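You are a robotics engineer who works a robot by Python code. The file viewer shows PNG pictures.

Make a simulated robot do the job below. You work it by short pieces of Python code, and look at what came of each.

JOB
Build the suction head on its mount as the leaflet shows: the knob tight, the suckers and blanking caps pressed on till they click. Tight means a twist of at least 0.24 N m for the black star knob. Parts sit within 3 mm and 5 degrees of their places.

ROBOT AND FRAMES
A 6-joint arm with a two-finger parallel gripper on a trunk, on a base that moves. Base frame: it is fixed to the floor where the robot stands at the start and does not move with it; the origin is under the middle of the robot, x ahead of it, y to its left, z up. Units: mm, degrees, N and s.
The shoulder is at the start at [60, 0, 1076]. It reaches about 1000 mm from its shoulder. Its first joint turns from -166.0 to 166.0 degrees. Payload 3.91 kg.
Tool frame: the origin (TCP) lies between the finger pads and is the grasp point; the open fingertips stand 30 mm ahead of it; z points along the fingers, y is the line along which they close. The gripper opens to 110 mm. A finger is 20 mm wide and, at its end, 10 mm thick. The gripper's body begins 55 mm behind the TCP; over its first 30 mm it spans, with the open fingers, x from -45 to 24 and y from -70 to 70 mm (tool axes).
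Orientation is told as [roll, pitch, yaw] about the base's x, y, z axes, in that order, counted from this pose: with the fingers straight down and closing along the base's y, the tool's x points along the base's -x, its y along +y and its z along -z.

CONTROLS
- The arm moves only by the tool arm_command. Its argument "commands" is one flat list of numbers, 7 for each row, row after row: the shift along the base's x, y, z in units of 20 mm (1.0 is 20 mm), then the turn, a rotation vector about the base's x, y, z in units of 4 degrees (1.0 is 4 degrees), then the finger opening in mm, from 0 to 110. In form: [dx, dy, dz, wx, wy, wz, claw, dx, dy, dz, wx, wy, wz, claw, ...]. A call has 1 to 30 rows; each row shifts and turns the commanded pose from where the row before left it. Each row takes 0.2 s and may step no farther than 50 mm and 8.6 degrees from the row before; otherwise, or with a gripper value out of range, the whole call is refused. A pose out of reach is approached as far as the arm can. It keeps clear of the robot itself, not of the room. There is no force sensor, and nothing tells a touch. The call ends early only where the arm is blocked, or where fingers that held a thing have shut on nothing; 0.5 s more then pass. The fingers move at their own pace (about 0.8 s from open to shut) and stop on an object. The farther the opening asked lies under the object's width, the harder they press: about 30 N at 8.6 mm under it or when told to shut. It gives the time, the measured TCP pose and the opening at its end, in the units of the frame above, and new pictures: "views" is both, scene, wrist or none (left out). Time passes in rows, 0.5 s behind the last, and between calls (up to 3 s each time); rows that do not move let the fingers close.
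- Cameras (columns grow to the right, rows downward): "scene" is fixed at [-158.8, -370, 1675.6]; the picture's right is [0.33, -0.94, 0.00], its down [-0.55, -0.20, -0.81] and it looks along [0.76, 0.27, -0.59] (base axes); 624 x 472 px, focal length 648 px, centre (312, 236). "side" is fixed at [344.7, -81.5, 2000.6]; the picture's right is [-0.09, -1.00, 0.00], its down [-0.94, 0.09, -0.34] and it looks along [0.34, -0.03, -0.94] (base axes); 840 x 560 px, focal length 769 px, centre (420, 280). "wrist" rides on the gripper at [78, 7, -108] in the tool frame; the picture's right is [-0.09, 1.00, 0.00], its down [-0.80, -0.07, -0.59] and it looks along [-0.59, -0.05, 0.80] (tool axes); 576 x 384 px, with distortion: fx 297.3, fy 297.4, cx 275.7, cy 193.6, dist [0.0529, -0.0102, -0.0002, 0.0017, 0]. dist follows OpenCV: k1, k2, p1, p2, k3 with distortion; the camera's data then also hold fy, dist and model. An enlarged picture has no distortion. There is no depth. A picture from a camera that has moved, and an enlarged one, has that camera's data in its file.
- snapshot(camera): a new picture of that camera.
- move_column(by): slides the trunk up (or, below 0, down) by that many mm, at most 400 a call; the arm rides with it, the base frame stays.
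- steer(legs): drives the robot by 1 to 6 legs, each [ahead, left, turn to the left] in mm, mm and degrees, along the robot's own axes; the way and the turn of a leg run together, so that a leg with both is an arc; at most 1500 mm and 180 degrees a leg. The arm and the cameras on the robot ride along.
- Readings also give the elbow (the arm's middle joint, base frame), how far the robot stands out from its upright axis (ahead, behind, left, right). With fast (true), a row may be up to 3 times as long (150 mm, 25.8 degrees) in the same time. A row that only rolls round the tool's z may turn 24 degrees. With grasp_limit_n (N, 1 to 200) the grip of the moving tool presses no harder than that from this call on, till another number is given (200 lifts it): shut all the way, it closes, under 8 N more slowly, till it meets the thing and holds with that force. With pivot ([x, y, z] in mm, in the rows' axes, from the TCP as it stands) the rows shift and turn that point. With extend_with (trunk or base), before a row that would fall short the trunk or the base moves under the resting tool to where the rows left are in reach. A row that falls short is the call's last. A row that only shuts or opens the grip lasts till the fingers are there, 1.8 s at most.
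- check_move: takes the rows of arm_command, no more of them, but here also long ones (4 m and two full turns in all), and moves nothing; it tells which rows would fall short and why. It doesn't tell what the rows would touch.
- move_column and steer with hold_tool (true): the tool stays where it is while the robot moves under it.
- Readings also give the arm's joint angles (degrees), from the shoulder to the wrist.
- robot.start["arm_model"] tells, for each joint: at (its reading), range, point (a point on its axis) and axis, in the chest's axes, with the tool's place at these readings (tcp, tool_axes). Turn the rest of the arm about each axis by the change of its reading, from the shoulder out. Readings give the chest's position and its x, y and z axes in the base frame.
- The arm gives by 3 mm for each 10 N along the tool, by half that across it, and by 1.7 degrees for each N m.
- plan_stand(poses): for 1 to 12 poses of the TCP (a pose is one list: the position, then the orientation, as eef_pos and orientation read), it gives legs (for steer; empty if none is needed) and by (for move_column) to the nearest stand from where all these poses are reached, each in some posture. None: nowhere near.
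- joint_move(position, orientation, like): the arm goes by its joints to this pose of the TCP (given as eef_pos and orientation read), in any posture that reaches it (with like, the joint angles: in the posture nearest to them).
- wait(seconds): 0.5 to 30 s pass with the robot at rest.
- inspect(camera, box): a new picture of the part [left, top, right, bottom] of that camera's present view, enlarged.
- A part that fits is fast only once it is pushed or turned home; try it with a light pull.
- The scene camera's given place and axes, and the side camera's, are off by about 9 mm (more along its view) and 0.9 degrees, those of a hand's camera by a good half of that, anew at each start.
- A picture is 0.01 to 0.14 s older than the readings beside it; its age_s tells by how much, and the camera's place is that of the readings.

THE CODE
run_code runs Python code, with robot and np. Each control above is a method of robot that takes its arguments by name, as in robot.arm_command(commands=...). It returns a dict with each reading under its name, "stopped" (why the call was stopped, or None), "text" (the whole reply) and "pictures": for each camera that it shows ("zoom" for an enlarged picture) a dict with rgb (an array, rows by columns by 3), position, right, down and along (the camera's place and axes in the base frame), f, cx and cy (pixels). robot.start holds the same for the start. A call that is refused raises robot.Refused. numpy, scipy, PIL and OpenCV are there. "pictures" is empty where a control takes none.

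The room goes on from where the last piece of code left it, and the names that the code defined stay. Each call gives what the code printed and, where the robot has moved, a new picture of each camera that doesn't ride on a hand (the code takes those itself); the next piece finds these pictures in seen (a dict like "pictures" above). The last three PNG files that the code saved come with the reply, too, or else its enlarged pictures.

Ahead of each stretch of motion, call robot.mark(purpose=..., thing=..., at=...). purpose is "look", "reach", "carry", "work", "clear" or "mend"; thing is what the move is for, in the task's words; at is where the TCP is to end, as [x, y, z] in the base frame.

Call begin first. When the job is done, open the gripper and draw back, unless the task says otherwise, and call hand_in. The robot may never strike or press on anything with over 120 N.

Request:
begin()

```text
The code runs in /workdir/runs/start0.
time_s: 0.0
eef_pos: [207.6, 294.5, 1182.3]
orientation: [0.1, 0.0, 0.1]
width: 110.0
joint angles: [-74.6, 3.8, 0.0, 97.5, 0.0, 78.6, 74.5]
elbow: [54.4, -21.0, 1509.9]
trunk travel left (down, up): [-491.0, 49.0]
robot x, y, heading: [-0.2, -1.3, 0.3]
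stands out: [280.0, 280.0, 364.0, 280.0]
chest position: [0.2, 1.1, 1076.5]
chest axes: [[1.0, 0.0, 0.0002], [0.0, 1.0, -0.0006], [-0.0002, 0.0006, 1.0]]
at 0 s; pictures: scene, side
```

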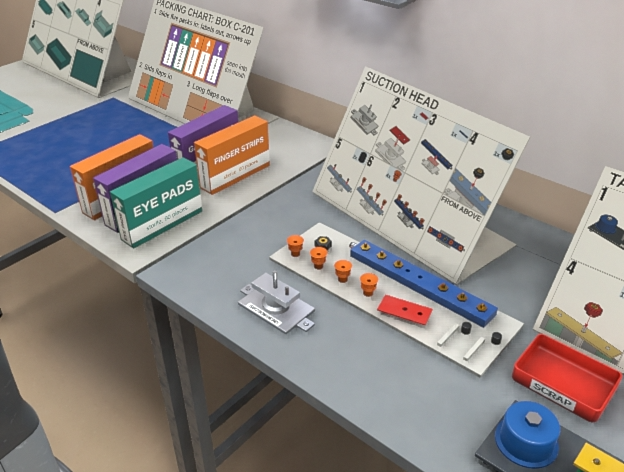

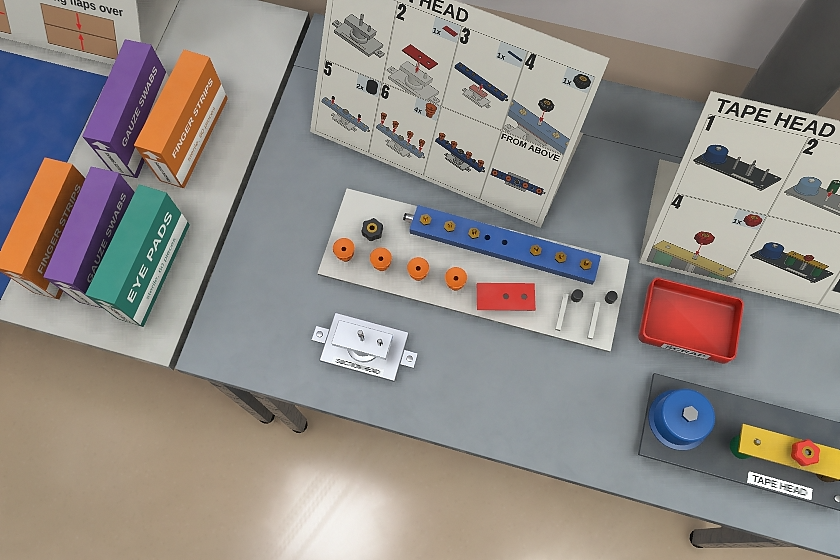

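```python
from PIL import Image
import cv2
print(robot.start.keys())
print(robot.start['text'])
print(robot.start['arm_model'])
def zoom(cam, box, name):
    r = robot.inspect(camera=cam, box=box)
    p = r['pictures']['zoom']
    Image.fromarray(p['rgb']).save(name)
    print(name, p['rgb'].shape, {k:v for k,v in p.items() if k!='rgb'})
    return p
z1=zoom('side',[305,0,615,230],'a.png')
z2=zoom('scene',[310,60,540,290],'b.png')
z3=zoom('side',[300,180,640,400],'c.png')
```

```text
dict_keys(['stopped', 'text', 'time_s', 'eef_pos', 'orientation', 'width', 'joint angles', 'elbow', 'trunk travel left (down, up)', 'robot x, y, heading', 'stands out', 'chest position', 'chest axes', 'pictures', 'arm_model'])
time_s: 0.0
eef_pos: [207.6, 294.5, 1182.3]
orientation: [0.1, 0.0, 0.1]
width: 110.0
joint angles: [-74.6, 3.8, 0.0, 97.5, 0.0, 78.6, 74.5]
elbow: [54.4, -21.0, 1509.9]
trunk travel left (down, up): [-491.0, 49.0]
robot x, y, heading: [-0.2, -1.3, 0.3]
stands out: [280.0, 280.0, 364.0, 280.0]
chest position: [0.2, 1.1, 1076.5]
chest axes: [[1.0, 0.0, 0.0002], [0.0, 1.0, -0.0006], [-0.0002, 0.0006, 1.0]]
{'at': [-74.58, 3.82, 0.0, 97.5, 0.04, 78.58, 74.46], 'range': [[-164.0, 164.0], [-84.0, 118.0], [0.0, 0.0], [2.0, 152.0], [-164.0, 164.0], [-115.0, 115.0], [-172.0, 172.0]], 'point': [[60.2, -0.6, -179.9], [60.3, -0.7, 0.1], [62.6, 7.5, 128.8], [54.7, -21.4, 432.5], [82.1, 78.1, 360.9], [208.7, 292.2, 312.9], [208.6, 292.4, 242.9]], 'axis': [[-0.0002, 0.0006, -1.0], [-0.964, 0.2658, 0.0004], [0.0, 0.0, 0.0], [-0.964, 0.2658, 0.0004], [0.2606, 0.9454, -0.1958], [-0.964, 0.2659, 0.0011], [-0.0004, 0.0026, -1.0]], 'slides': [False, False, False, False, False, False, False], 'tcp': [208.6, 292.7, 107.9], 'tool_axes': [[-1.0, -0.0021, 0.0004], [-0.0021, 1.0, 0.0026], [-0.0004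, 0.0026, -1.0]]}
a.png (560, 840, 3) {'position': array([ 344.7,  -81.5, 2000.6]), 'right': array([-0.0927, -0.9957,  0.    ]), 'down': array([-0.9368,  0.0872, -0.3389]), 'along': array([ 0.3374, -0.0314, -0.9408]), 'f': 1873.1, 'cx': 322.6, 'cy': 681.7, 'age_s': 0.025}
b.png (472, 624, 3) {'position': array([-158.8, -370. , 1675.6]), 'right': array([ 0.3345, -0.9424,  0.    ]), 'down': array([-0.5534, -0.1964, -0.8094]), 'along': array([ 0.7628,  0.2708, -0.5872]), 'f': 1330.6, 'cx': 80.1, 'cy': 361.2, 'age_s': 0.039}
c.png (560, 840, 3) {'position': array([ 344.7,  -81.5, 2000.6]), 'right': array([-0.0927, -0.9957,  0.    ]), 'down': array([-0.9368,  0.0872, -0.3389]), 'along': array([ 0.3374, -0.0314, -0.9408]), 'f': 1900.6, 'cx': 296.5, 'cy': 255.3, 'age_s': 0.025}
at 0 s; pictures: a.png, b.png, c.png
```

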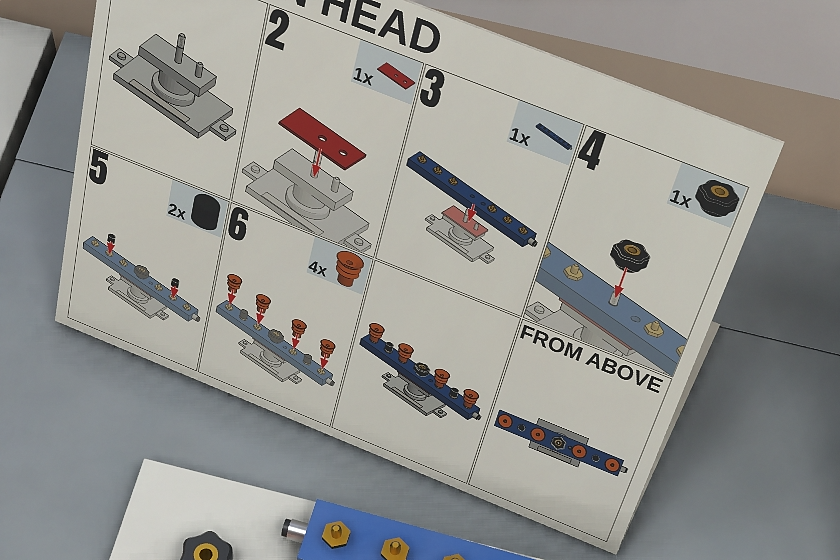

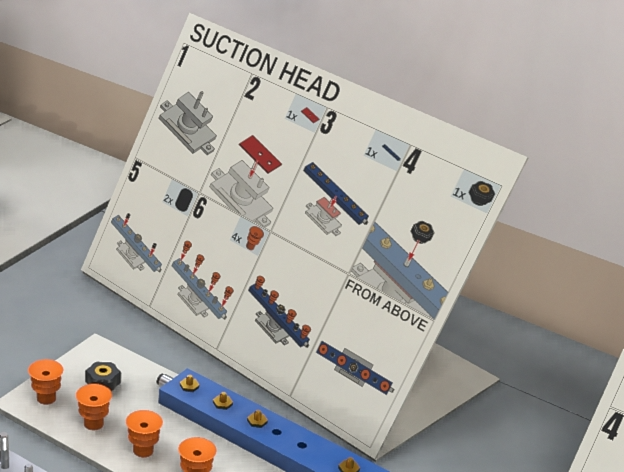

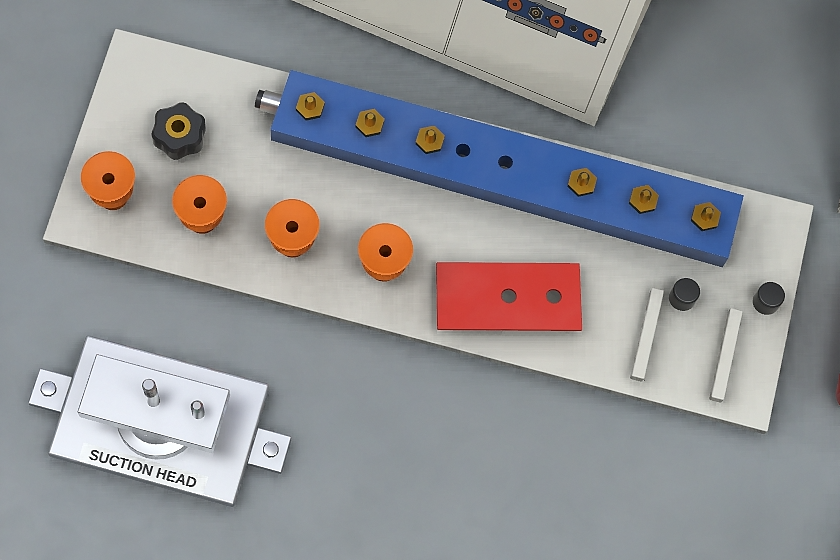

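```python
z1=zoom('side',[430,125,570,218],'a.png')
z2=zoom('side',[305,70,445,180],'b.png')
z3=zoom('side',[380,10,520,125],'c.png')
```

```text
a.png (560, 840, 3) {'position': array([ 344.7,  -81.5, 2000.6]), 'right': array([-0.0927, -0.9957,  0.    ]), 'down': array([-0.9368,  0.0872, -0.3389]), 'along': array([ 0.3374, -0.0314, -0.9408]), 'f': 4615.8, 'cx': -60.0, 'cy': 931.0, 'age_s': 0.025}
b.png (560, 840, 3) {'position': array([ 344.7,  -81.5, 2000.6]), 'right': array([-0.0927, -0.9957,  0.    ]), 'down': array([-0.9368,  0.0872, -0.3389]), 'along': array([ 0.3374, -0.0314, -0.9408]), 'f': 3916.4, 'cx': 649.1, 'cy': 1069.1, 'age_s': 0.025}
c.png (560, 840, 3) {'position': array([ 344.7,  -81.5, 2000.6]), 'right': array([-0.0927, -0.9957,  0.    ]), 'down': array([-0.9368,  0.0872, -0.3389]), 'along': array([ 0.3374, -0.0314, -0.9408]), 'f': 3746.1, 'cx': 273.9, 'cy': 1314.8, 'age_s': 0.025}
at 0 s; pictures: a.png, b.png, c.png
```

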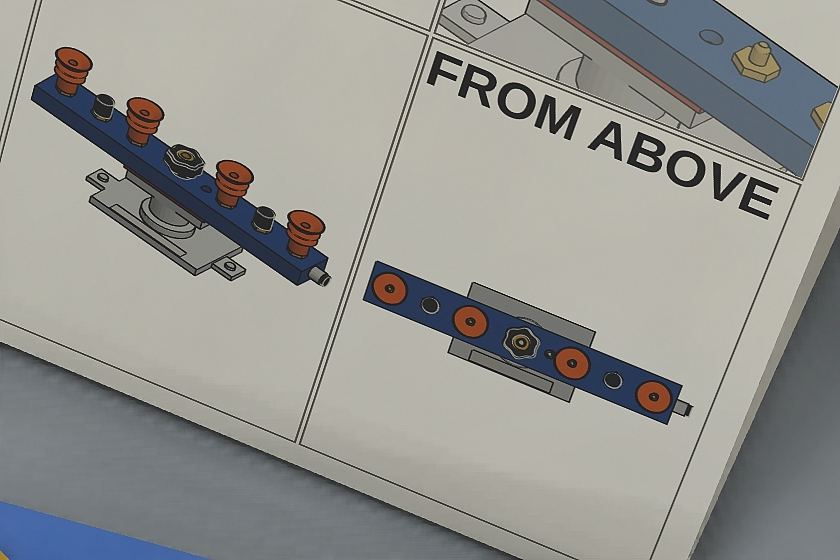

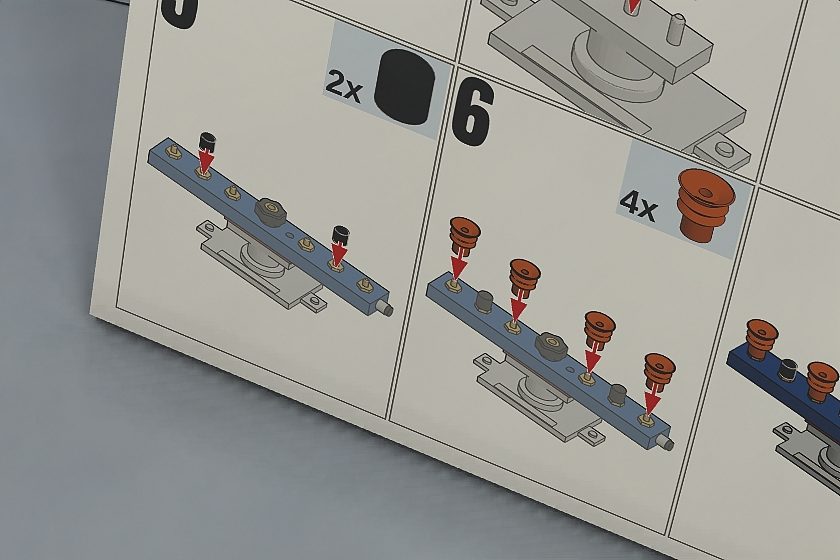

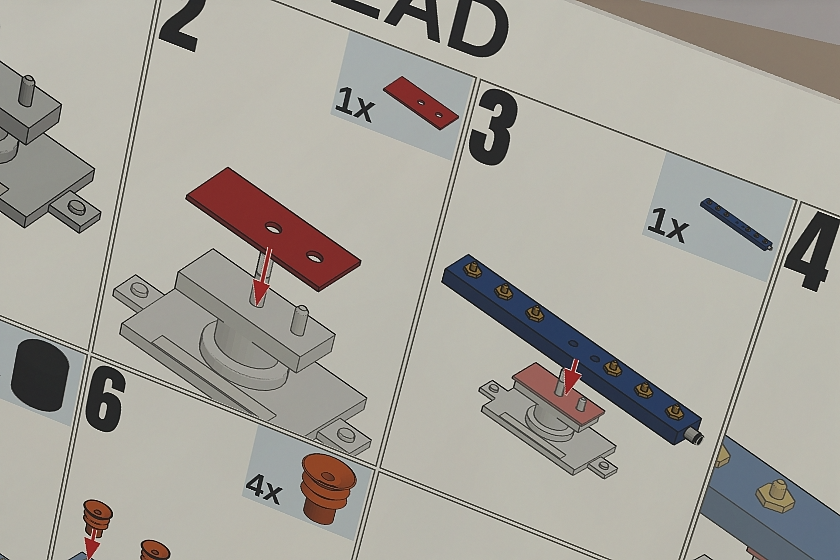

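```python
S1=zoom('side',[295,298,435,391],'a.png')
S2=zoom('side',[320,190,460,283],'b.png')
S3=zoom('side',[440,225,580,318],'c.png')
```

```text
a.png (560, 840, 3) {'position': array([ 344.7,  -81.5, 2000.6]), 'right': array([-0.0927, -0.9957,  0.    ]), 'down': array([-0.9368,  0.0872, -0.3389]), 'along': array([ 0.3374, -0.0314, -0.9408]), 'f': 4615.8, 'cx': 750.0, 'cy': -107.0, 'age_s': 0.025}
b.png (560, 840, 3) {'position': array([ 344.7,  -81.5, 2000.6]), 'right': array([-0.0927, -0.9957,  0.    ]), 'down': array([-0.9368,  0.0872, -0.3389]), 'along': array([ 0.3374, -0.0314, -0.9408]), 'f': 4615.8, 'cx': 600.0, 'cy': 541.0, 'age_s': 0.025}
c.png (560, 840, 3) {'position': array([ 344.7,  -81.5, 2000.6]), 'right': array([-0.0927, -0.9957,  0.    ]), 'down': array([-0.9368,  0.0872, -0.3389]), 'along': array([ 0.3374, -0.0314, -0.9408]), 'f': 4615.8, 'cx': -120.0, 'cy': 331.0, 'age_s': 0.025}
at 0 s; pictures: a.png, b.png, c.png
```

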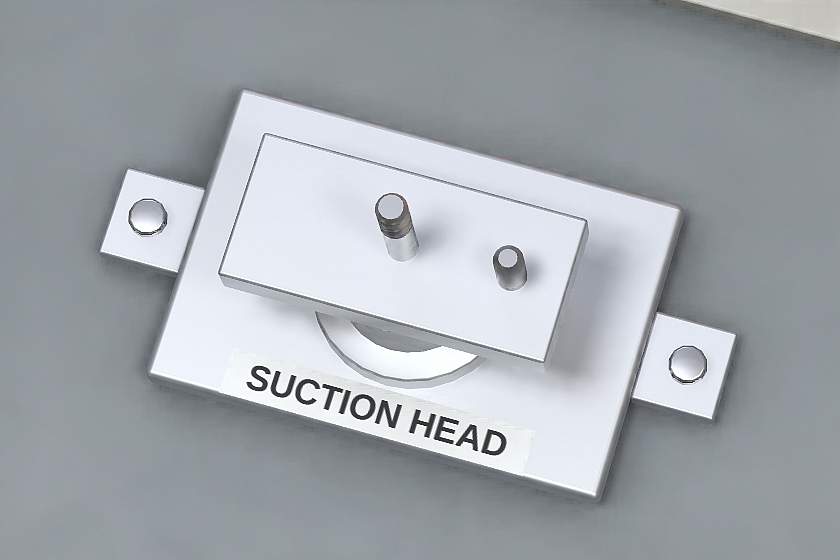

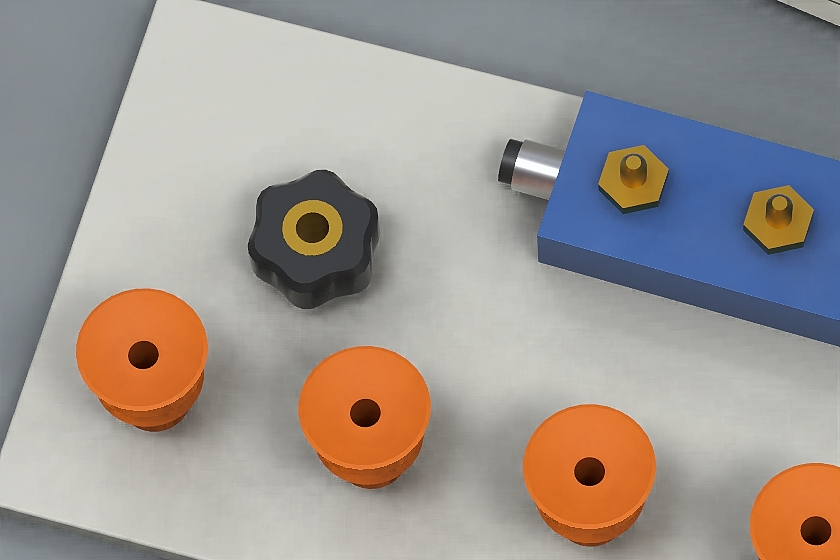

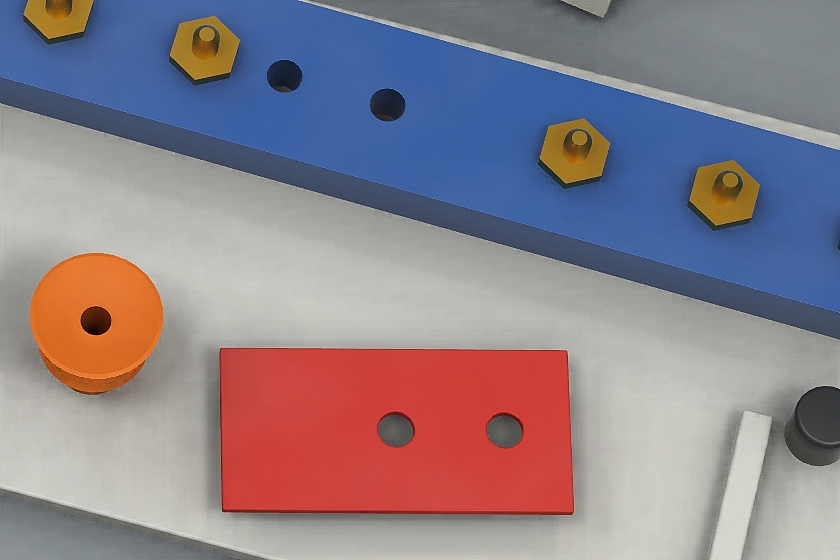

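```python
C1=zoom('scene',[225,260,329,339],'a.png')
C2=zoom('scene',[280,222,384,301],'b.png')
C3=zoom('scene',[365,255,469,334],'c.png')
```

```text
a.png (472, 624, 3) {'position': array([-158.8, -370. , 1675.6]), 'right': array([ 0.3345, -0.9424,  0.    ]), 'down': array([-0.5534, -0.1964, -0.8094]), 'along': array([ 0.7628,  0.2708, -0.5872]), 'f': 3874.0, 'cx': 521.1, 'cy': -143.4, 'age_s': 0.039}
b.png (472, 624, 3) {'position': array([-158.8, -370. , 1675.6]), 'right': array([ 0.3345, -0.9424,  0.    ]), 'down': array([-0.5534, -0.1964, -0.8094]), 'along': array([ 0.7628,  0.2708, -0.5872]), 'f': 3874.0, 'cx': 192.5, 'cy': 83.6, 'age_s': 0.039}
c.png (472, 624, 3) {'position': array([-158.8, -370. , 1675.6]), 'right': array([ 0.3345, -0.9424,  0.    ]), 'down': array([-0.5534, -0.1964, -0.8094]), 'along': array([ 0.7628,  0.2708, -0.5872]), 'f': 3874.0, 'cx': -315.3, 'cy': -113.5, 'age_s': 0.039}
at 0 s; pictures: a.png, b.png, c.png
```

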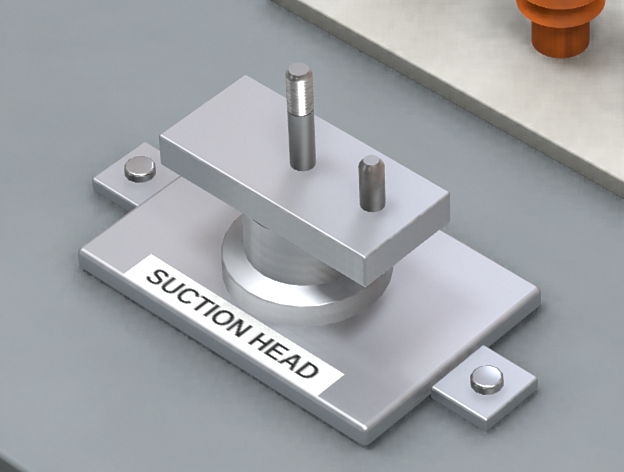

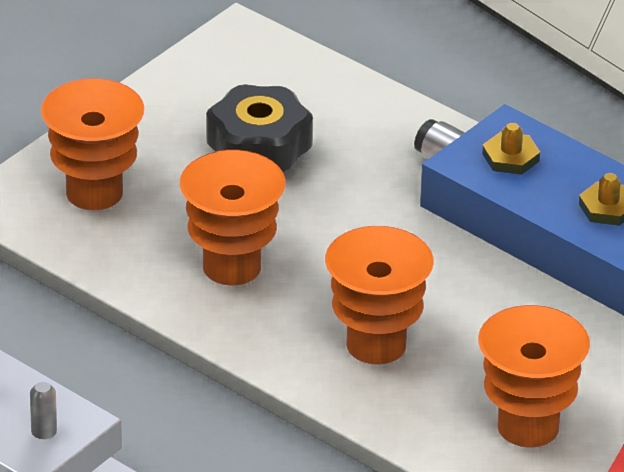

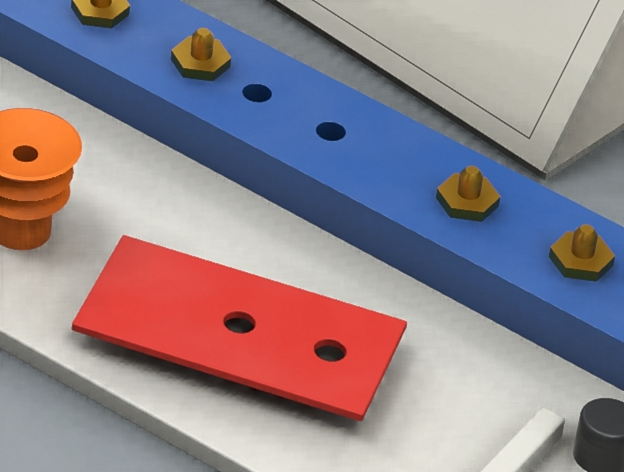

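```python
S4=zoom('side',[520,250,660,343],'a.png')
C4=zoom('scene',[425,292,529,371],'b.png')
C5=zoom('scene',[365,275,450,340],'c.png')
```

```text
a.png (560, 840, 3) {'position': array([ 344.7,  -81.5, 2000.6]), 'right': array([-0.0927, -0.9957,  0.    ]), 'down': array([-0.9368,  0.0872, -0.3389]), 'along': array([ 0.3374, -0.0314, -0.9408]), 'f': 4615.8, 'cx': -600.0, 'cy': 181.0, 'age_s': 0.025}
b.png (472, 624, 3) {'position': array([-158.8, -370. , 1675.6]), 'right': array([ 0.3345, -0.9424,  0.    ]), 'down': array([-0.5534, -0.1964, -0.8094]), 'along': array([ 0.7628,  0.2708, -0.5872]), 'f': 3874.0, 'cx': -673.8, 'cy': -334.6, 'age_s': 0.039}
c.png (472, 624, 3) {'position': array([-158.8, -370. , 1675.6]), 'right': array([ 0.3345, -0.9424,  0.    ]), 'down': array([-0.5534, -0.1964, -0.8094]), 'along': array([ 0.7628,  0.2708, -0.5872]), 'f': 4708.4, 'cx': -381.5, 'cy': -283.2, 'age_s': 0.039}
at 0 s; pictures: a.png, b.png, c.png
```

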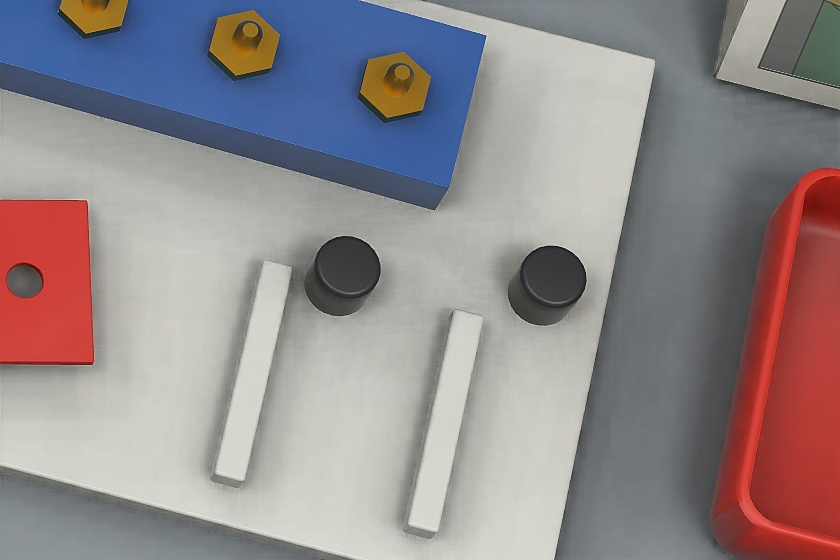

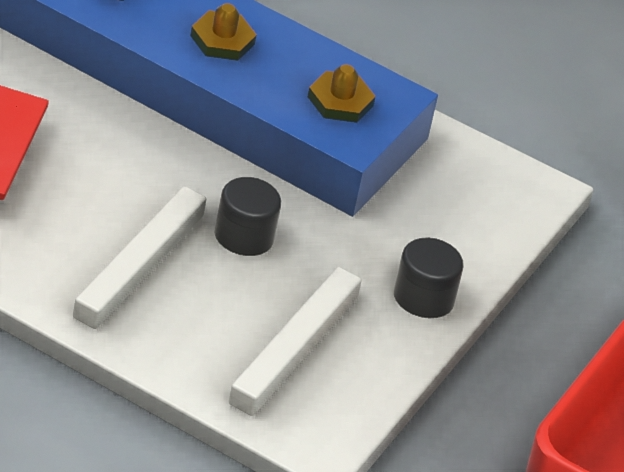

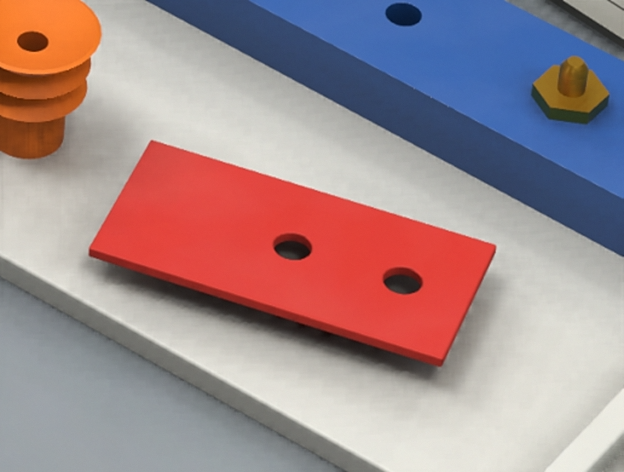

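```python
def ray(p,u,v):
    d=np.array(p['along'])+np.array(p['right'])*(u-p['cx'])/p['f']+np.array(p['down'])*(v-p['cy'])/p['f']
    return np.array(p['position'],float), d/np.linalg.norm(d)
def tri(rays):
    A=np.zeros((3,3));b=np.zeros(3)
    for o,d in rays:
        M=np.eye(3)-np.outer(d,d);A+=M;b+=M@o
    x=np.linalg.solve(A,b)
    return x,[np.linalg.norm(np.cross(x-o,d)) for o,d in rays]
fixed={
'stud_top':[(S1,391,207),(C1,299,69)],
'pin_top':[(S1,508,257),(C1,371,160)],
'm_FL':[(S1,265,134),(C1,246,75)],
'm_FR':[(S1,588,219),(C1,450,193)],
'm_NR':[(S1,545,362),(C1,365,259)],
'm_NL':[(S1,219,274),(C1,160,136)],
'boltL':[(S1,147,215),(C1,139,165)],
'boltR':[(S1,688,362),(C1,487,376)],
'knob':[(S2,312,227),(C2,259.5,110)],
's1':[(S2,142,349),(C2,93,109)],
's2':[(S2,365,407),(C2,233,182)],
's3':[(S2,590,466),(C2,379.5,259)],
's4':[(S3,96.5,315),(C2,534,340)],
'b_FL':[(S2,586,91),(C2,505,104)],
'b_NL':[(S2,537,234),(C2,421,165)],
'b_FR':[(S4,486,36),(C4,438,95)],
'b_NR':[(S4,448,187),(C4,361,173)],
'b_NRb':[(S4,436,210),(C4,354,215)],
'b_hp':[(S3,284.5,76),(C3,257,93)],
'b_hc':[(S3,388,104.5),(C3,330.5,131)],
'g_FL':[(S3,220,348),(C3,124,236)],
'g_FR':[(S3,568,350),(C3,407,321)],
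'g_NR':[(S3,574,513),(C3,363,415)],
'g_NL':[(S3,222,510),(C3,72,325)],
'g_hc':[(S3,395.5,429.5),(C3,239.5,322)],
'g_hp':[(S3,504.5,430.5),(C3,330.5,350)],
'cap1':[(S4,347.5,266),(C4,250.5,197)],
'cap2':[(S4,553,275),(C4,432,258)],
'tray_FR':[(S4,655,59),(C4,593,188)],
'n1':[(S2,633.5,162),(C2,512.5,126)],
'n6':[(S4,402,72),(C4,346,68)],
'n5':[(S4,250,30),(C4,226.5,6)],
'n3':[(S3,207,33),(C3,203,31)],
'n4':[(S3,579.5,138),(C3,471.5,170)],
}
P0={}
for k,o in fixed.items():
    x,e=tri([ray(*a) for a in o]);P0[k]=x
    print(k,x.round(1),np.round(e,1))
r=robot.snapshot(camera='wrist');print(r['text']);W0=r['pictures']['wrist'];print({k:v for k,v in W0.items() if k!='rgb'})
Image.fromarray(W0['rgb']).save('a.png')
```

```text
stud_top [643.5 -21.8 967.5] [4.6 4.6]
pin_top [634.5 -47.2 947.5] [4.7 4.7]
m_FL [674.5   9.3 933. ] [4.8 4.8]
m_FR [647.  -66.7 930.4] [4.6 4.6]
m_NR [612.9 -53.5 929.4] [4.8 4.8]
m_NL [640.8  22.6 931.9] [5.1 5.1]
boltL [668.4  43.7 892.4] [5.6 5.6]
boltR [620.2 -87.8 887.9] [4.7 4.7]
knob [823.6 -48.8 916.1] [3.9 3.9]
s1 [787.9  -4.1 930.3] [4.3 4.3]
s2 [768.  -58.7 928.8] [3.9 3.9]
s3 [ 747.9 -113.4  927.2] [3.6 3.6]
s4 [ 728.  -168.2  925.4] [3.3 3.3]
b_FL [ 856.9 -122.9  913.7] [3. 3.]
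b_NL [ 818.4 -106.2  911.6] [3.7 3.7]
b_FR [ 750.4 -396.   904.8] [1.7 1.7]
b_NR [ 711.2 -379.4  903.3] [2.2 2.2]
b_NRb [ 710.7 -379.8  887.2] [2.1 2.1]
b_hp [ 794.3 -225.1  909.5] [2.7 2.7]
b_hc [ 784.3 -250.6  908.9] [2.7 2.7]
g_FL [ 725.6 -200.7  899.6] [3.1 3.1]
g_FR [ 717.4 -288.7  898.8] [2.8 2.8]
g_NR [ 674.7 -284.3  897.6] [2.7 2.7]
g_NL [ 683.1 -196.1  898.5] [3.3 3.3]
g_hc [ 700.2 -242.3  899. ] [3. 3.]
g_hp [ 697.7 -269.9  898.5] [2.7 2.7]
cap1 [ 693.3 -351.1  901. ] [2.4 2.4]
cap2 [ 686.7 -402.7  899.8] [2.1 2.1]
tray_FR [ 747.2 -444.   885.6] [1.7 1.7]
n1 [ 830.2 -132.5  925.7] [3.2 3.2]
n6 [ 737.7 -369.2  918.2] [2. 2.]
n5 [ 751.7 -332.3  919.9] [2.2 2.2]
n3 [ 802.2 -205.   923.2] [2.9 2.9]
n4 [ 766.3 -296.   920.2] [2.4 2.4]
taken
{'position': array([ 129.6,  300.8, 1292. ]), 'right': array([0.0856, 0.9963, 0.0012]), 'down': array([ 0.8002, -0.0695,  0.5956]), 'along': array([ 0.5935, -0.0501, -0.8032]), 'f': 297.3, 'cx': 275.7, 'cy': 193.6, 'fy': 297.4, 'dist': array([ 0.0529, -0.0102, -0.0002,  0.0017,  0.    ]), 'model': 'radial', 'age_s': 0.028}
at 0 s; pictures: a.png
```

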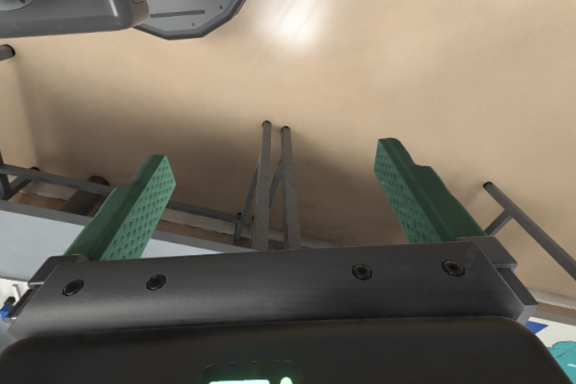

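```python
from scipy.spatial.transform import Rotation as Rot
R0=np.diag([-1.,1.,-1.])
def Rtool(o): return Rot.from_euler('xyz',o,degrees=True).as_matrix()@R0
sd=robot.start['pictures']['side'];sc=robot.start['pictures']['scene']
for n,a,b in [('lBR',(542,227),(458,282)),('lBL',(310,131),(314,191)),('lTR',(609,58),(530,136))]:
    print(n,tri([ray(sd,*a),ray(sc,*b)]))
def onz(p,u,v,z):
    o,d=ray(p,u,v);return o+d*(z-o[2])/d[2]
print(onz(sd,178,368,880),onz(sd,700,515,875))
poses=[[700,-242,920,0,0,-95],[643,-22,1010,0,0,-110],[784,-250,920,0,0,-111],[784,-250,1020,0,0,-111],[643,-22,960,0,0,70],[824,-49,925,0,0,150],[824,-49,1010,0,0,150],[687,-403,920,0,0,-110],[788,-4,930,0,0,-110],[643,-22,980,0,0,165],[643,-22,980,0,0,-160]]
print(robot.plan_stand(poses=poses)['text'])
cur=np.array(robot.start['eef_pos'])
for p in poses:
    d=(np.array(p[:3])-cur)/20
    print(p,robot.check_move(commands=[*d,0,0,p[5]/4,110])['text'])
```

```text
lBR (array([ 811.89809971, -316.50695504,  892.80487965]), [np.float64(0.8567634436426589), np.float64(0.8567634436427022)])
lBL (array([1011.69227245,   38.51518585,  901.7510532 ]), [np.float64(2.148569702435934), np.float64(2.1485697024359647)])
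lTR (array([ 937.04437304, -387.18424515, 1147.6376822 ]), [np.float64(0.9130281260003612), np.float64(0.9130281260002907)])
[641.44776742 252.30489152 880.        ] [ 363.55504379 -477.23987801  875.        ]
legs: [[150.0, 0.0, 0.0]]
by: 0.0
[700, -242, 920, 0, 0, -95] every row is in reach
[643, -22, 1010, 0, 0, -110] every row is in reach
[784, -250, 920, 0, 0, -111] every row is in reach
[784, -250, 1020, 0, 0, -111] every row is in reach
[643, -22, 960, 0, 0, 70] every row is in reach
[824, -49, 925, 0, 0, 150] every row is in reach
[824, -49, 1010, 0, 0, 150] every row is in reach
[687, -403, 920, 0, 0, -110] every row is in reach
[788, -4, 930, 0, 0, -110] every row is in reach
[643, -22, 980, 0, 0, 165] every row is in reach
[643, -22, 980, 0, 0, -160] every row is in reach
at 0 s; pictures: scene, side
```

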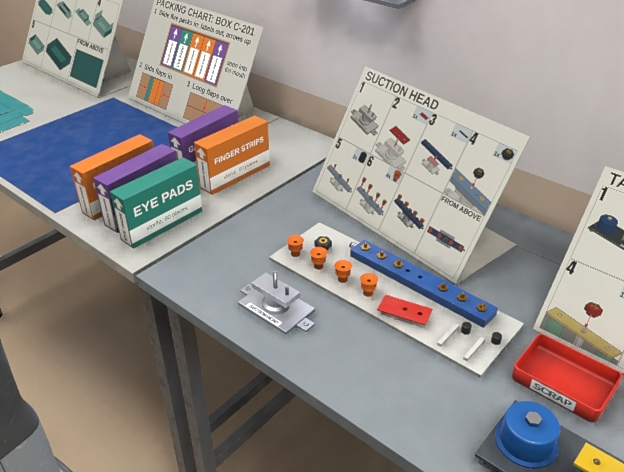

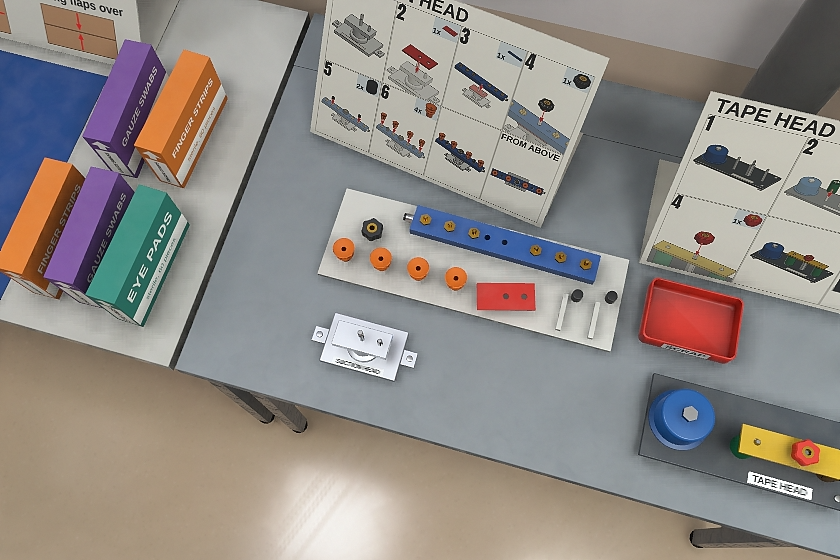

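```python
for p in [[845,-49,925,0,0,150],[855,-49,925,0,0,150],[845,-49,1000,0,0,150],[805,-265,920,0,0,-111],[805,-265,1010,0,0,-111],[705,-420,920,0,0,-110]]:
    d=(np.array(p[:3])-cur)/20
    print(p,robot.check_move(commands=[*d,0,0,p[5]/4,110])['text'])
Wf1=zoom('wrist',[100,130,244,226],'a.png')
Wf2=zoom('wrist',[330,120,474,216],'b.png')
r=robot.snapshot(camera='wrist');print(r.keys())
```

```text
[845, -49, 925, 0, 0, 150] every row is in reach
[855, -49, 925, 0, 0, 150] would fall short: row 1 (row 1: joint 3 at its end (1 is at the shoulder); short by 8.0 mm and 1.0 degrees; no clear posture reaches the last pose from here; it does with the base 100.0 mm ahead and 0.0 to the left; it does with the tool turned by [8.0, -29.0, 0.0] degrees about the base axes; with extend_with the robot looks for a place from which the rows are in reach)
[845, -49, 1000, 0, 0, 150] would fall short: row 1 (row 1: joint 3 at its end (1 is at the shoulder); short by 7.0 mm and 1.0 degrees; no clear posture reaches the last pose from here; it does with the base 100.0 mm ahead and 0.0 to the left; it does with the tool turned by [8.0, -29.0, 0.0] degrees about the base axes; with extend_with the robot looks for a place from which the rows are in reach)
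[805, -265, 920, 0, 0, -111] every row is in reach
[805, -265, 1010, 0, 0, -111] would fall short: row 1 (row 1: joint 3 at its end (1 is at the shoulder); short by 12.0 mm and 1.0 degrees; no clear posture reaches the last pose from here; it does with the base 100.0 mm ahead and 0.0 to the left; it does with the tool turned by [12.0, -27.0, 0.0] degrees about the base axes; with extend_with the robot looks for a place from which the rows are in reach)
[705, -420, 920, 0, 0, -110] every row is in reach
a.png (384, 576, 3) {'position': array([ 129.6,  300.8, 1292. ]), 'right': array([0.0856, 0.9963, 0.0012]), 'down': array([ 0.8002, -0.0695,  0.5956]), 'along': array([ 0.5935, -0.0501, -0.8032]), 'f': 1192.0, 'cx': 698.7, 'cy': 254.1, 'age_s': 0.028}
b.png (384, 576, 3) {'position': array([ 129.6,  300.8, 1292. ]), 'right': array([0.0856, 0.9963, 0.0012]), 'down': array([ 0.8002, -0.0695,  0.5956]), 'along': array([ 0.5935, -0.0501, -0.8032]), 'f': 1195.0, 'cx': -209.6, 'cy': 294.1, 'age_s': 0.028}
dict_keys(['stopped', 'text', 'taken', 'pictures'])
at 0 s; pictures: scene, side, a.png, b.png
```

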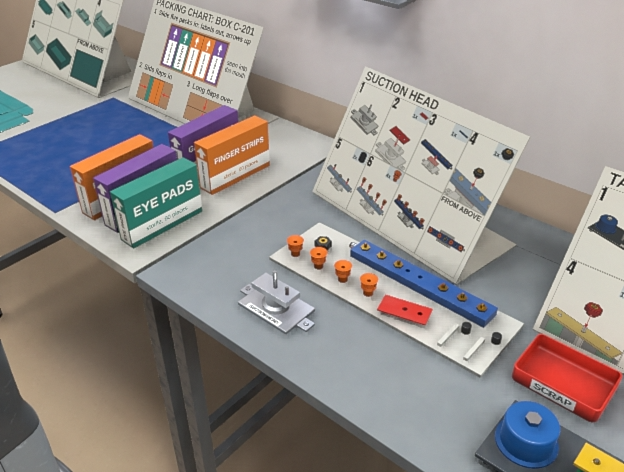

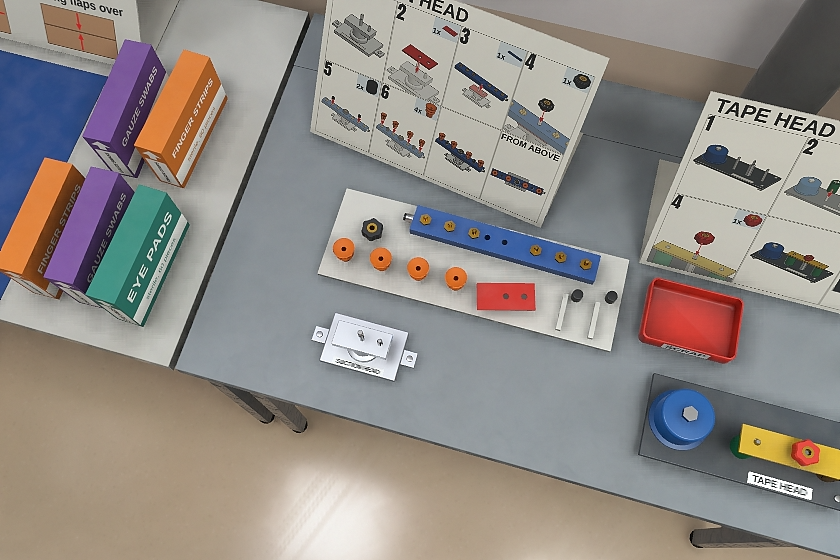

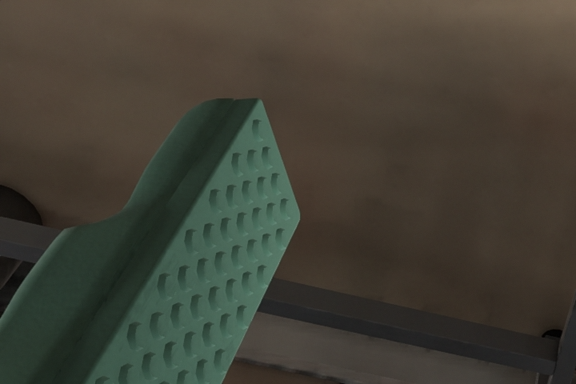

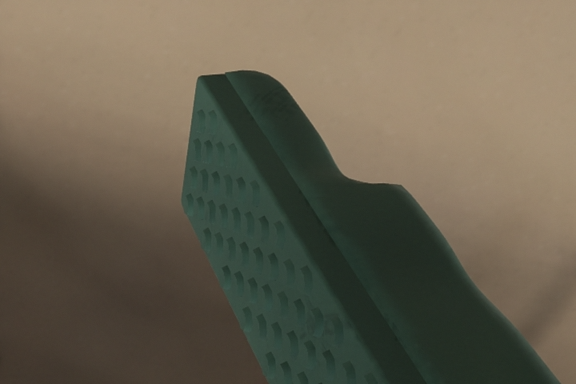

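```python
robot.mark(purpose='reach',thing='red gasket',at=[348,294,1182])
r=robot.steer(legs=[[140,0,0]]);print(r['text']);LAST=r
W=robot.snapshot(camera='wrist')['pictures']['wrist'];print({k:v for k,v in W.items() if k!='rgb'})
print({k:v for k,v in r['pictures']['scene'].items() if k!='rgb'})
def wtool(p,u,v):
    # ray in nominal tool frame from start pose
    o,d=ray(p,u,v);R=Rtool(robot.start['orientation']);return np.array([78,7,-108.]),R.T@d
for p,u,v,y in [(Wf1,260,98,-55),(Wf1,301,217,-55),(Wf2,198,76,55),(Wf2,181,204,55)]:
    o,d=wtool(p,u,v);print((o+d*(y-o[1])/d[1]).round(1),(o+d*(30-o[2])/d[2]).round(1))
```

```text
time_s: 1.7
eef_pos: [350.8, 292.9, 1183.0]
orientation: [0.0, 0.0, 0.0]
width: 110.0
joint angles: [-74.6, 3.8, 0.0, 97.5, 0.0, 78.6, 74.5]
elbow: [194.5, -21.5, 1508.6]
trunk travel left (down, up): [-491.0, 49.0]
robot x, y, heading: [143.0, -1.7, -0.2]
stands out: [280.0, 280.0, 364.0, 280.0]
chest position: [141.3, 0.8, 1075.2]
chest axes: [[1.0, -0.0019, 0.0001], [0.0019, 1.0, -0.0006], [-0.0001, 0.0006, 1.0]]
{'position': array([ 273.9,  301.1, 1292. ]), 'right': array([0.0878, 0.9961, 0.001 ]), 'down': array([ 0.8009, -0.0712,  0.5945]), 'along': array([ 0.5923, -0.0515, -0.8041]), 'f': 297.3, 'cx': 275.7, 'cy': 193.6, 'fy': 297.4, 'dist': array([ 0.0529, -0.0102, -0.0002,  0.0017,  0.    ]), 'model': 'radial', 'age_s': 0.05}
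{'position': array([-158.8, -370. , 1675.6]), 'right': array([ 0.3345, -0.9424,  0.    ]), 'down': array([-0.5534, -0.1964, -0.8094]), 'along': array([ 0.7628,  0.2708, -0.5872]), 'f': 648.4, 'cx': 312.0, 'cy': 236.0, 'age_s': 0.027}
[  9.  -55.   25.2] [  6.5 -57.2  30. ]
[ -9.4 -55.   25.1] [-12.6 -57.3  30. ]
[ 1.6 55.  37.9] [ 5.8 52.4 30. ]
[-18.9  55.   38.3] [-13.4  52.3  30. ]
at 2 s; pictures: scene, side
```

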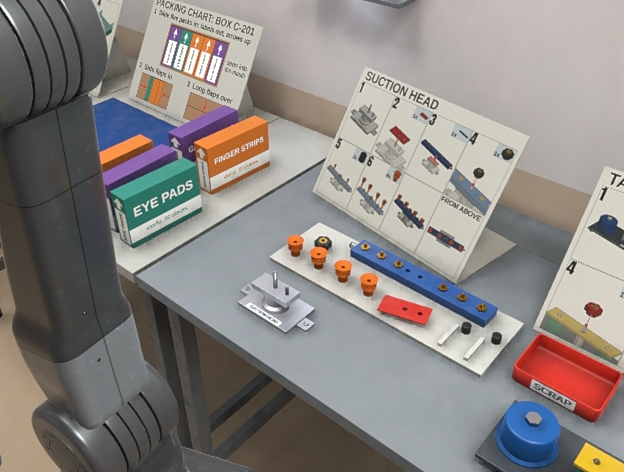

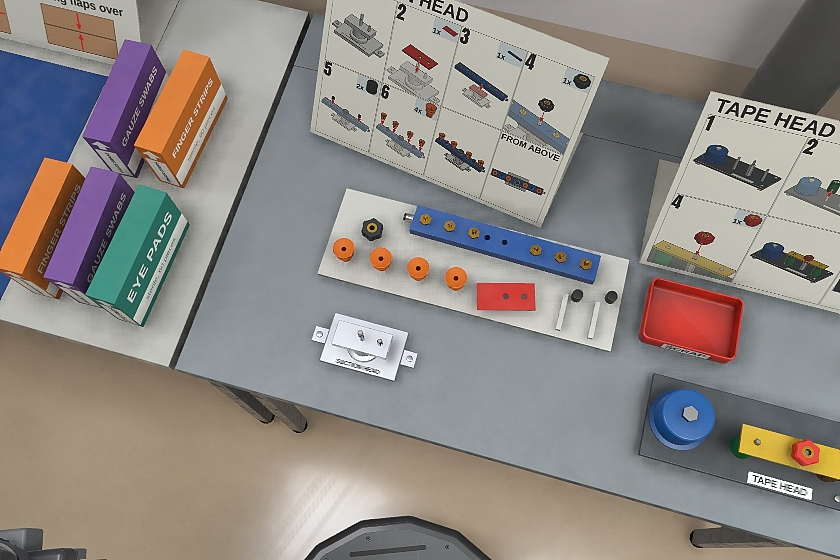

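```python
from scipy.interpolate import PchipInterpolator
CMD=np.array([350.7,293.6,1183.4,0.0]); CLAW=110.0
LOG=[]
def send(pts,claws,**kw):
    """pts: list of absolute [x,y,z,yaw]"""
    global CMD,CLAW,LAST
    rows=[];p=CMD.copy()
    for q,c in zip(pts,claws):
        q=np.array(q,float);d=q-p
        rows+= [d[0]/20,d[1]/20,d[2]/20,0,0,d[3]/4,float(c)];p=q
    r=robot.arm_command(commands=[float(x) for x in rows],**kw)
    CMD=p;CLAW=float(claws[-1]);LAST=r
    LOG.append((CMD.copy(),r))
    print('t',r['time_s'],'n',len(pts),'cmd',CMD.round(1),'meas',r['eef_pos'],r['orientation'],'d',(np.array(r['eef_pos'])-CMD[:3]).round(1),'w',r['width'],'q',r['joint angles'],'trunk',r['trunk travel left (down, up)'],'stopped',r['stopped'])
    if r['stopped']: print(r['text'])
    return r
def plan(wps,vmax=40,wmax=8.0,blend=25,nmin=2):
    """polyline with rounded corners through wps, eased in and out"""
    P=[CMD.copy()]+[np.array(w,float) for w in wps]
    dense=[P[0]]
    for i in range(1,len(P)-1):
        a,b,c=P[i-1],P[i],P[i+1]
        la=np.linalg.norm((b-a)[:3])+1e-9;lc=np.linalg.norm((c-b)[:3])+1e-9
        p0=b+(a-b)*min(blend/la,.5);p2=b+(c-b)*min(blend/lc,.5)
        for t in np.linspace(0,1,12): dense.append((1-t)**2*p0+2*t*(1-t)*b+t*t*p2)
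    dense.append(P[-1]);dense=np.array(dense)
    d=np.diff(dense,axis=0)
    s=np.r_[0,np.cumsum(np.maximum(np.linalg.norm(d[:,:3],axis=1)/vmax,np.abs(d[:,3])/wmax)+1e-9)]
    n=nmin
    while True:
        k=np.arange(n);v=np.minimum(1,np.minimum((k+1)/2.5,(n-k)/3.0))
        if v.sum()>=s[-1]:break
        n+=1
    u=np.cumsum(v)/v.sum()*s[-1]
    return np.array([np.interp(u,s,dense[:,j]) for j in range(4)]).T
def go(wps,claw=None,vmax=40,wmax=8.0,blend=25,nmin=2,**kw):
    pts=plan(wps,vmax,wmax,blend,nmin);c=CLAW if claw is None else claw
    for i in range(0,len(pts),30):
        r=send(pts[i:i+30],[c]*len(pts[i:i+30]),**kw)
        if r['stopped']:break
    return r
SHOT={}
def shot(name):
    p=robot.snapshot(camera='wrist')['pictures']['wrist']
    p['shot']=name;SHOT[name]=dict(cmd=CMD.copy(),r=LAST,p=p)
    R=Rtool([0,0,CMD[3]])
    print(name,'cam in cmd tool',(R.T@(p['position']-CMD[:3])).round(1),(R.T@p['right']).round(4),(R.T@p['along']).round(4))
    return p
def zm(cam,box,fn=None):
    p=robot.inspect(camera=cam,box=[int(round(b)) for b in box])['pictures']['zoom']
    p['cam']=cam
    if cam=='wrist':p['shot']=list(SHOT)[-1]
    if fn:Image.fromarray(p['rgb']).save(fn)
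    return p
def save(p,fn,s=1):
    im=Image.fromarray(p['rgb']);im.resize((im.width*s,im.height*s),Image.LANCZOS).save(fn)
robot.mark(purpose='reach',thing='red gasket',at=[700,-242,922])
go([[640,-15,1045,-75]],claw=64)
V1=shot('V1');save(V1,'a.png',2)
```

```text
t 4.7 n 13 cmd [ 640.  -15. 1045.  -75.] meas [640.3, -18.3, 1042.8] [-0.3, 0.1, -74.8] d [ 0.3 -3.3 -2.2] w 63.8 q [-6.4, 27.5, 0.0, 94.4, -0.1, 58.2, 81.2] trunk [-491.0, 49.0] stopped None
V1 cam in cmd tool [  76.1    7.4 -105.1] [-0.0843  0.9964  0.0012] [-0.5929 -0.0511  0.8037]
at 5 s; pictures: scene, side, a.png
```

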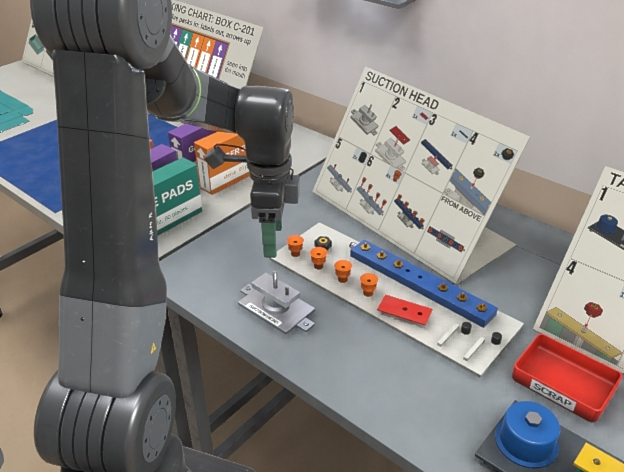

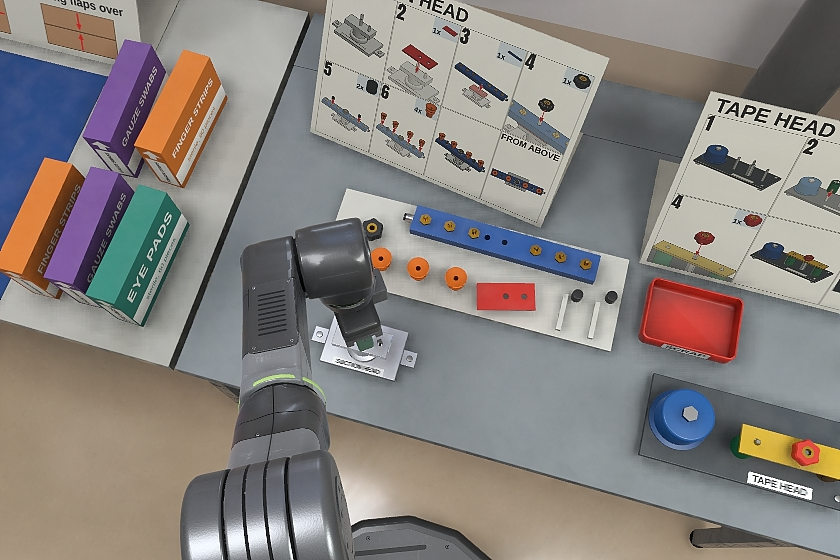

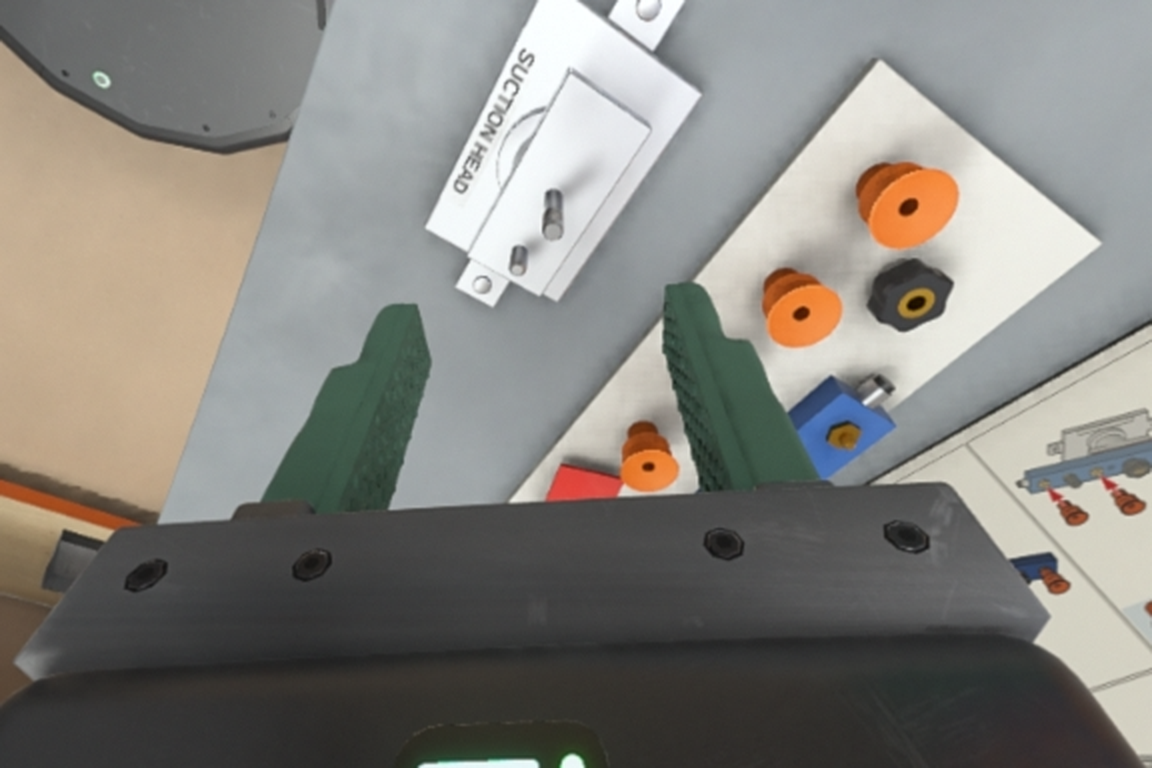

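```python
V1a=zm('wrist',[190,25,385,155]);save(V1a,'a.png',2)
V1b=zm('wrist',[365,70,590,235]);save(V1b,'b.png',2)
V1c=zm('wrist',[190,110,370,250]);save(V1c,'c.png',2)
for p in (V1a,V1b,V1c):print({k:v for k,v in p.items() if k!='rgb'})
```

```text
Traceback (most recent call last):
  File "code11", line 3, in <module>
    V1b=zm('wrist',[365,70,590,235]);save(V1b,'b.png',2)
  File "code10", line 51, in zm
    p=robot.inspect(camera=cam,box=[int(round(b)) for b in box])['pictures']['zoom']
      ~~~~~~~~~~~~~^^^^^^^^^^^^^^^^^^^^^^^^^^^^^^^^^^^^^^^^^^^^^
Refused: 590 is not a number from 0 to 576
at 5 s; pictures: a.png
```

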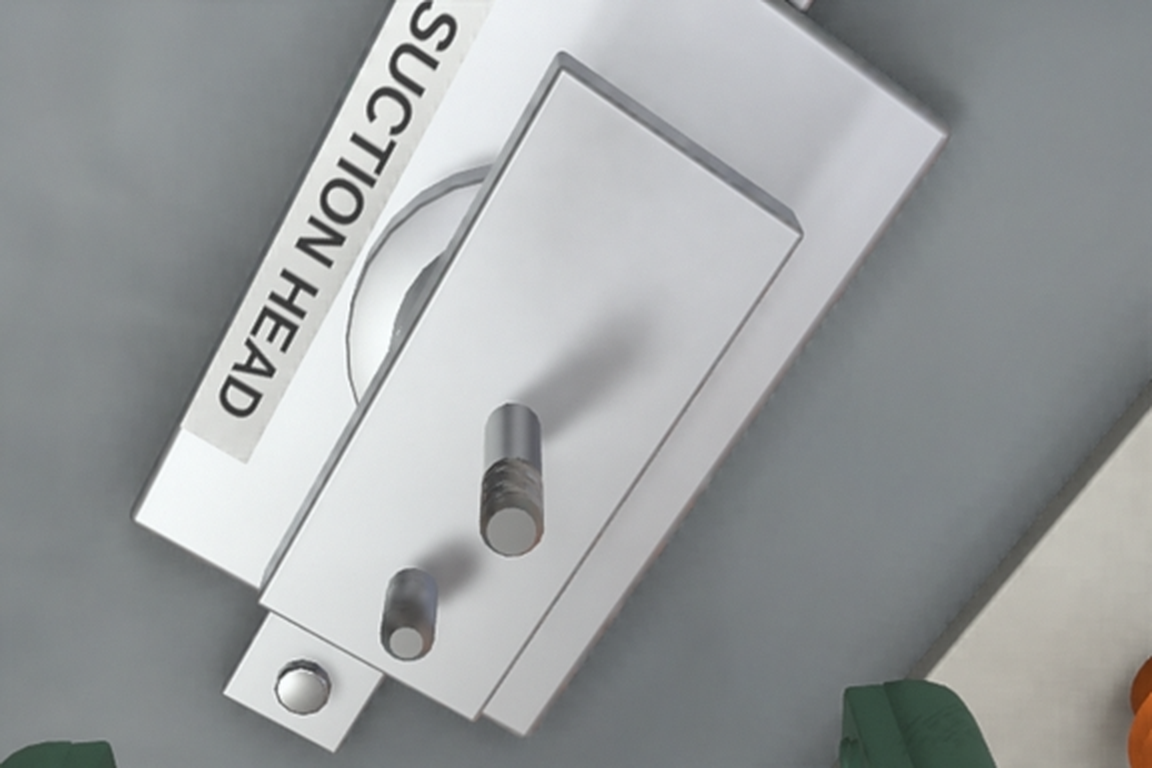

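```python
V1b=zm('wrist',[340,70,570,235]);save(V1b,'b.png',2)
V1c=zm('wrist',[180,120,375,250]);save(V1c,'c.png',2)
V1s=zm('scene',[225,215,329,294]);save(V1s,'a.png',2)
for p in (V1a,V1b,V1c):print({k:v for k,v in p.items() if k!='rgb'})
```

```text
{'position': array([ 627.5,   60.4, 1150.1]), 'right': array([ 0.9843,  0.1765, -0.0012]), 'down': array([ 0.1426, -0.7909,  0.5951]), 'along': array([ 0.1041, -0.5859, -0.8037]), 'f': 884.0, 'cx': 254.0, 'cy': 495.4, 'age_s': 0.051, 'cam': 'wrist', 'shot': 'V1'}
{'position': array([ 627.5,   60.4, 1150.1]), 'right': array([ 0.9843,  0.1765, -0.0012]), 'down': array([ 0.1426, -0.7909,  0.5951]), 'along': array([ 0.1041, -0.5859, -0.8037]), 'f': 699.0, 'cx': -102.4, 'cy': 287.0, 'age_s': 0.051, 'cam': 'wrist', 'shot': 'V1'}
{'position': array([ 627.5,   60.4, 1150.1]), 'right': array([ 0.9843,  0.1765, -0.0012]), 'down': array([ 0.1426, -0.7909,  0.5951]), 'along': array([ 0.1041, -0.5859, -0.8037]), 'f': 881.0, 'cx': 283.2, 'cy': 217.2, 'age_s': 0.051, 'cam': 'wrist', 'shot': 'V1'}
at 5 s; pictures: b.png, c.png, a.png
```

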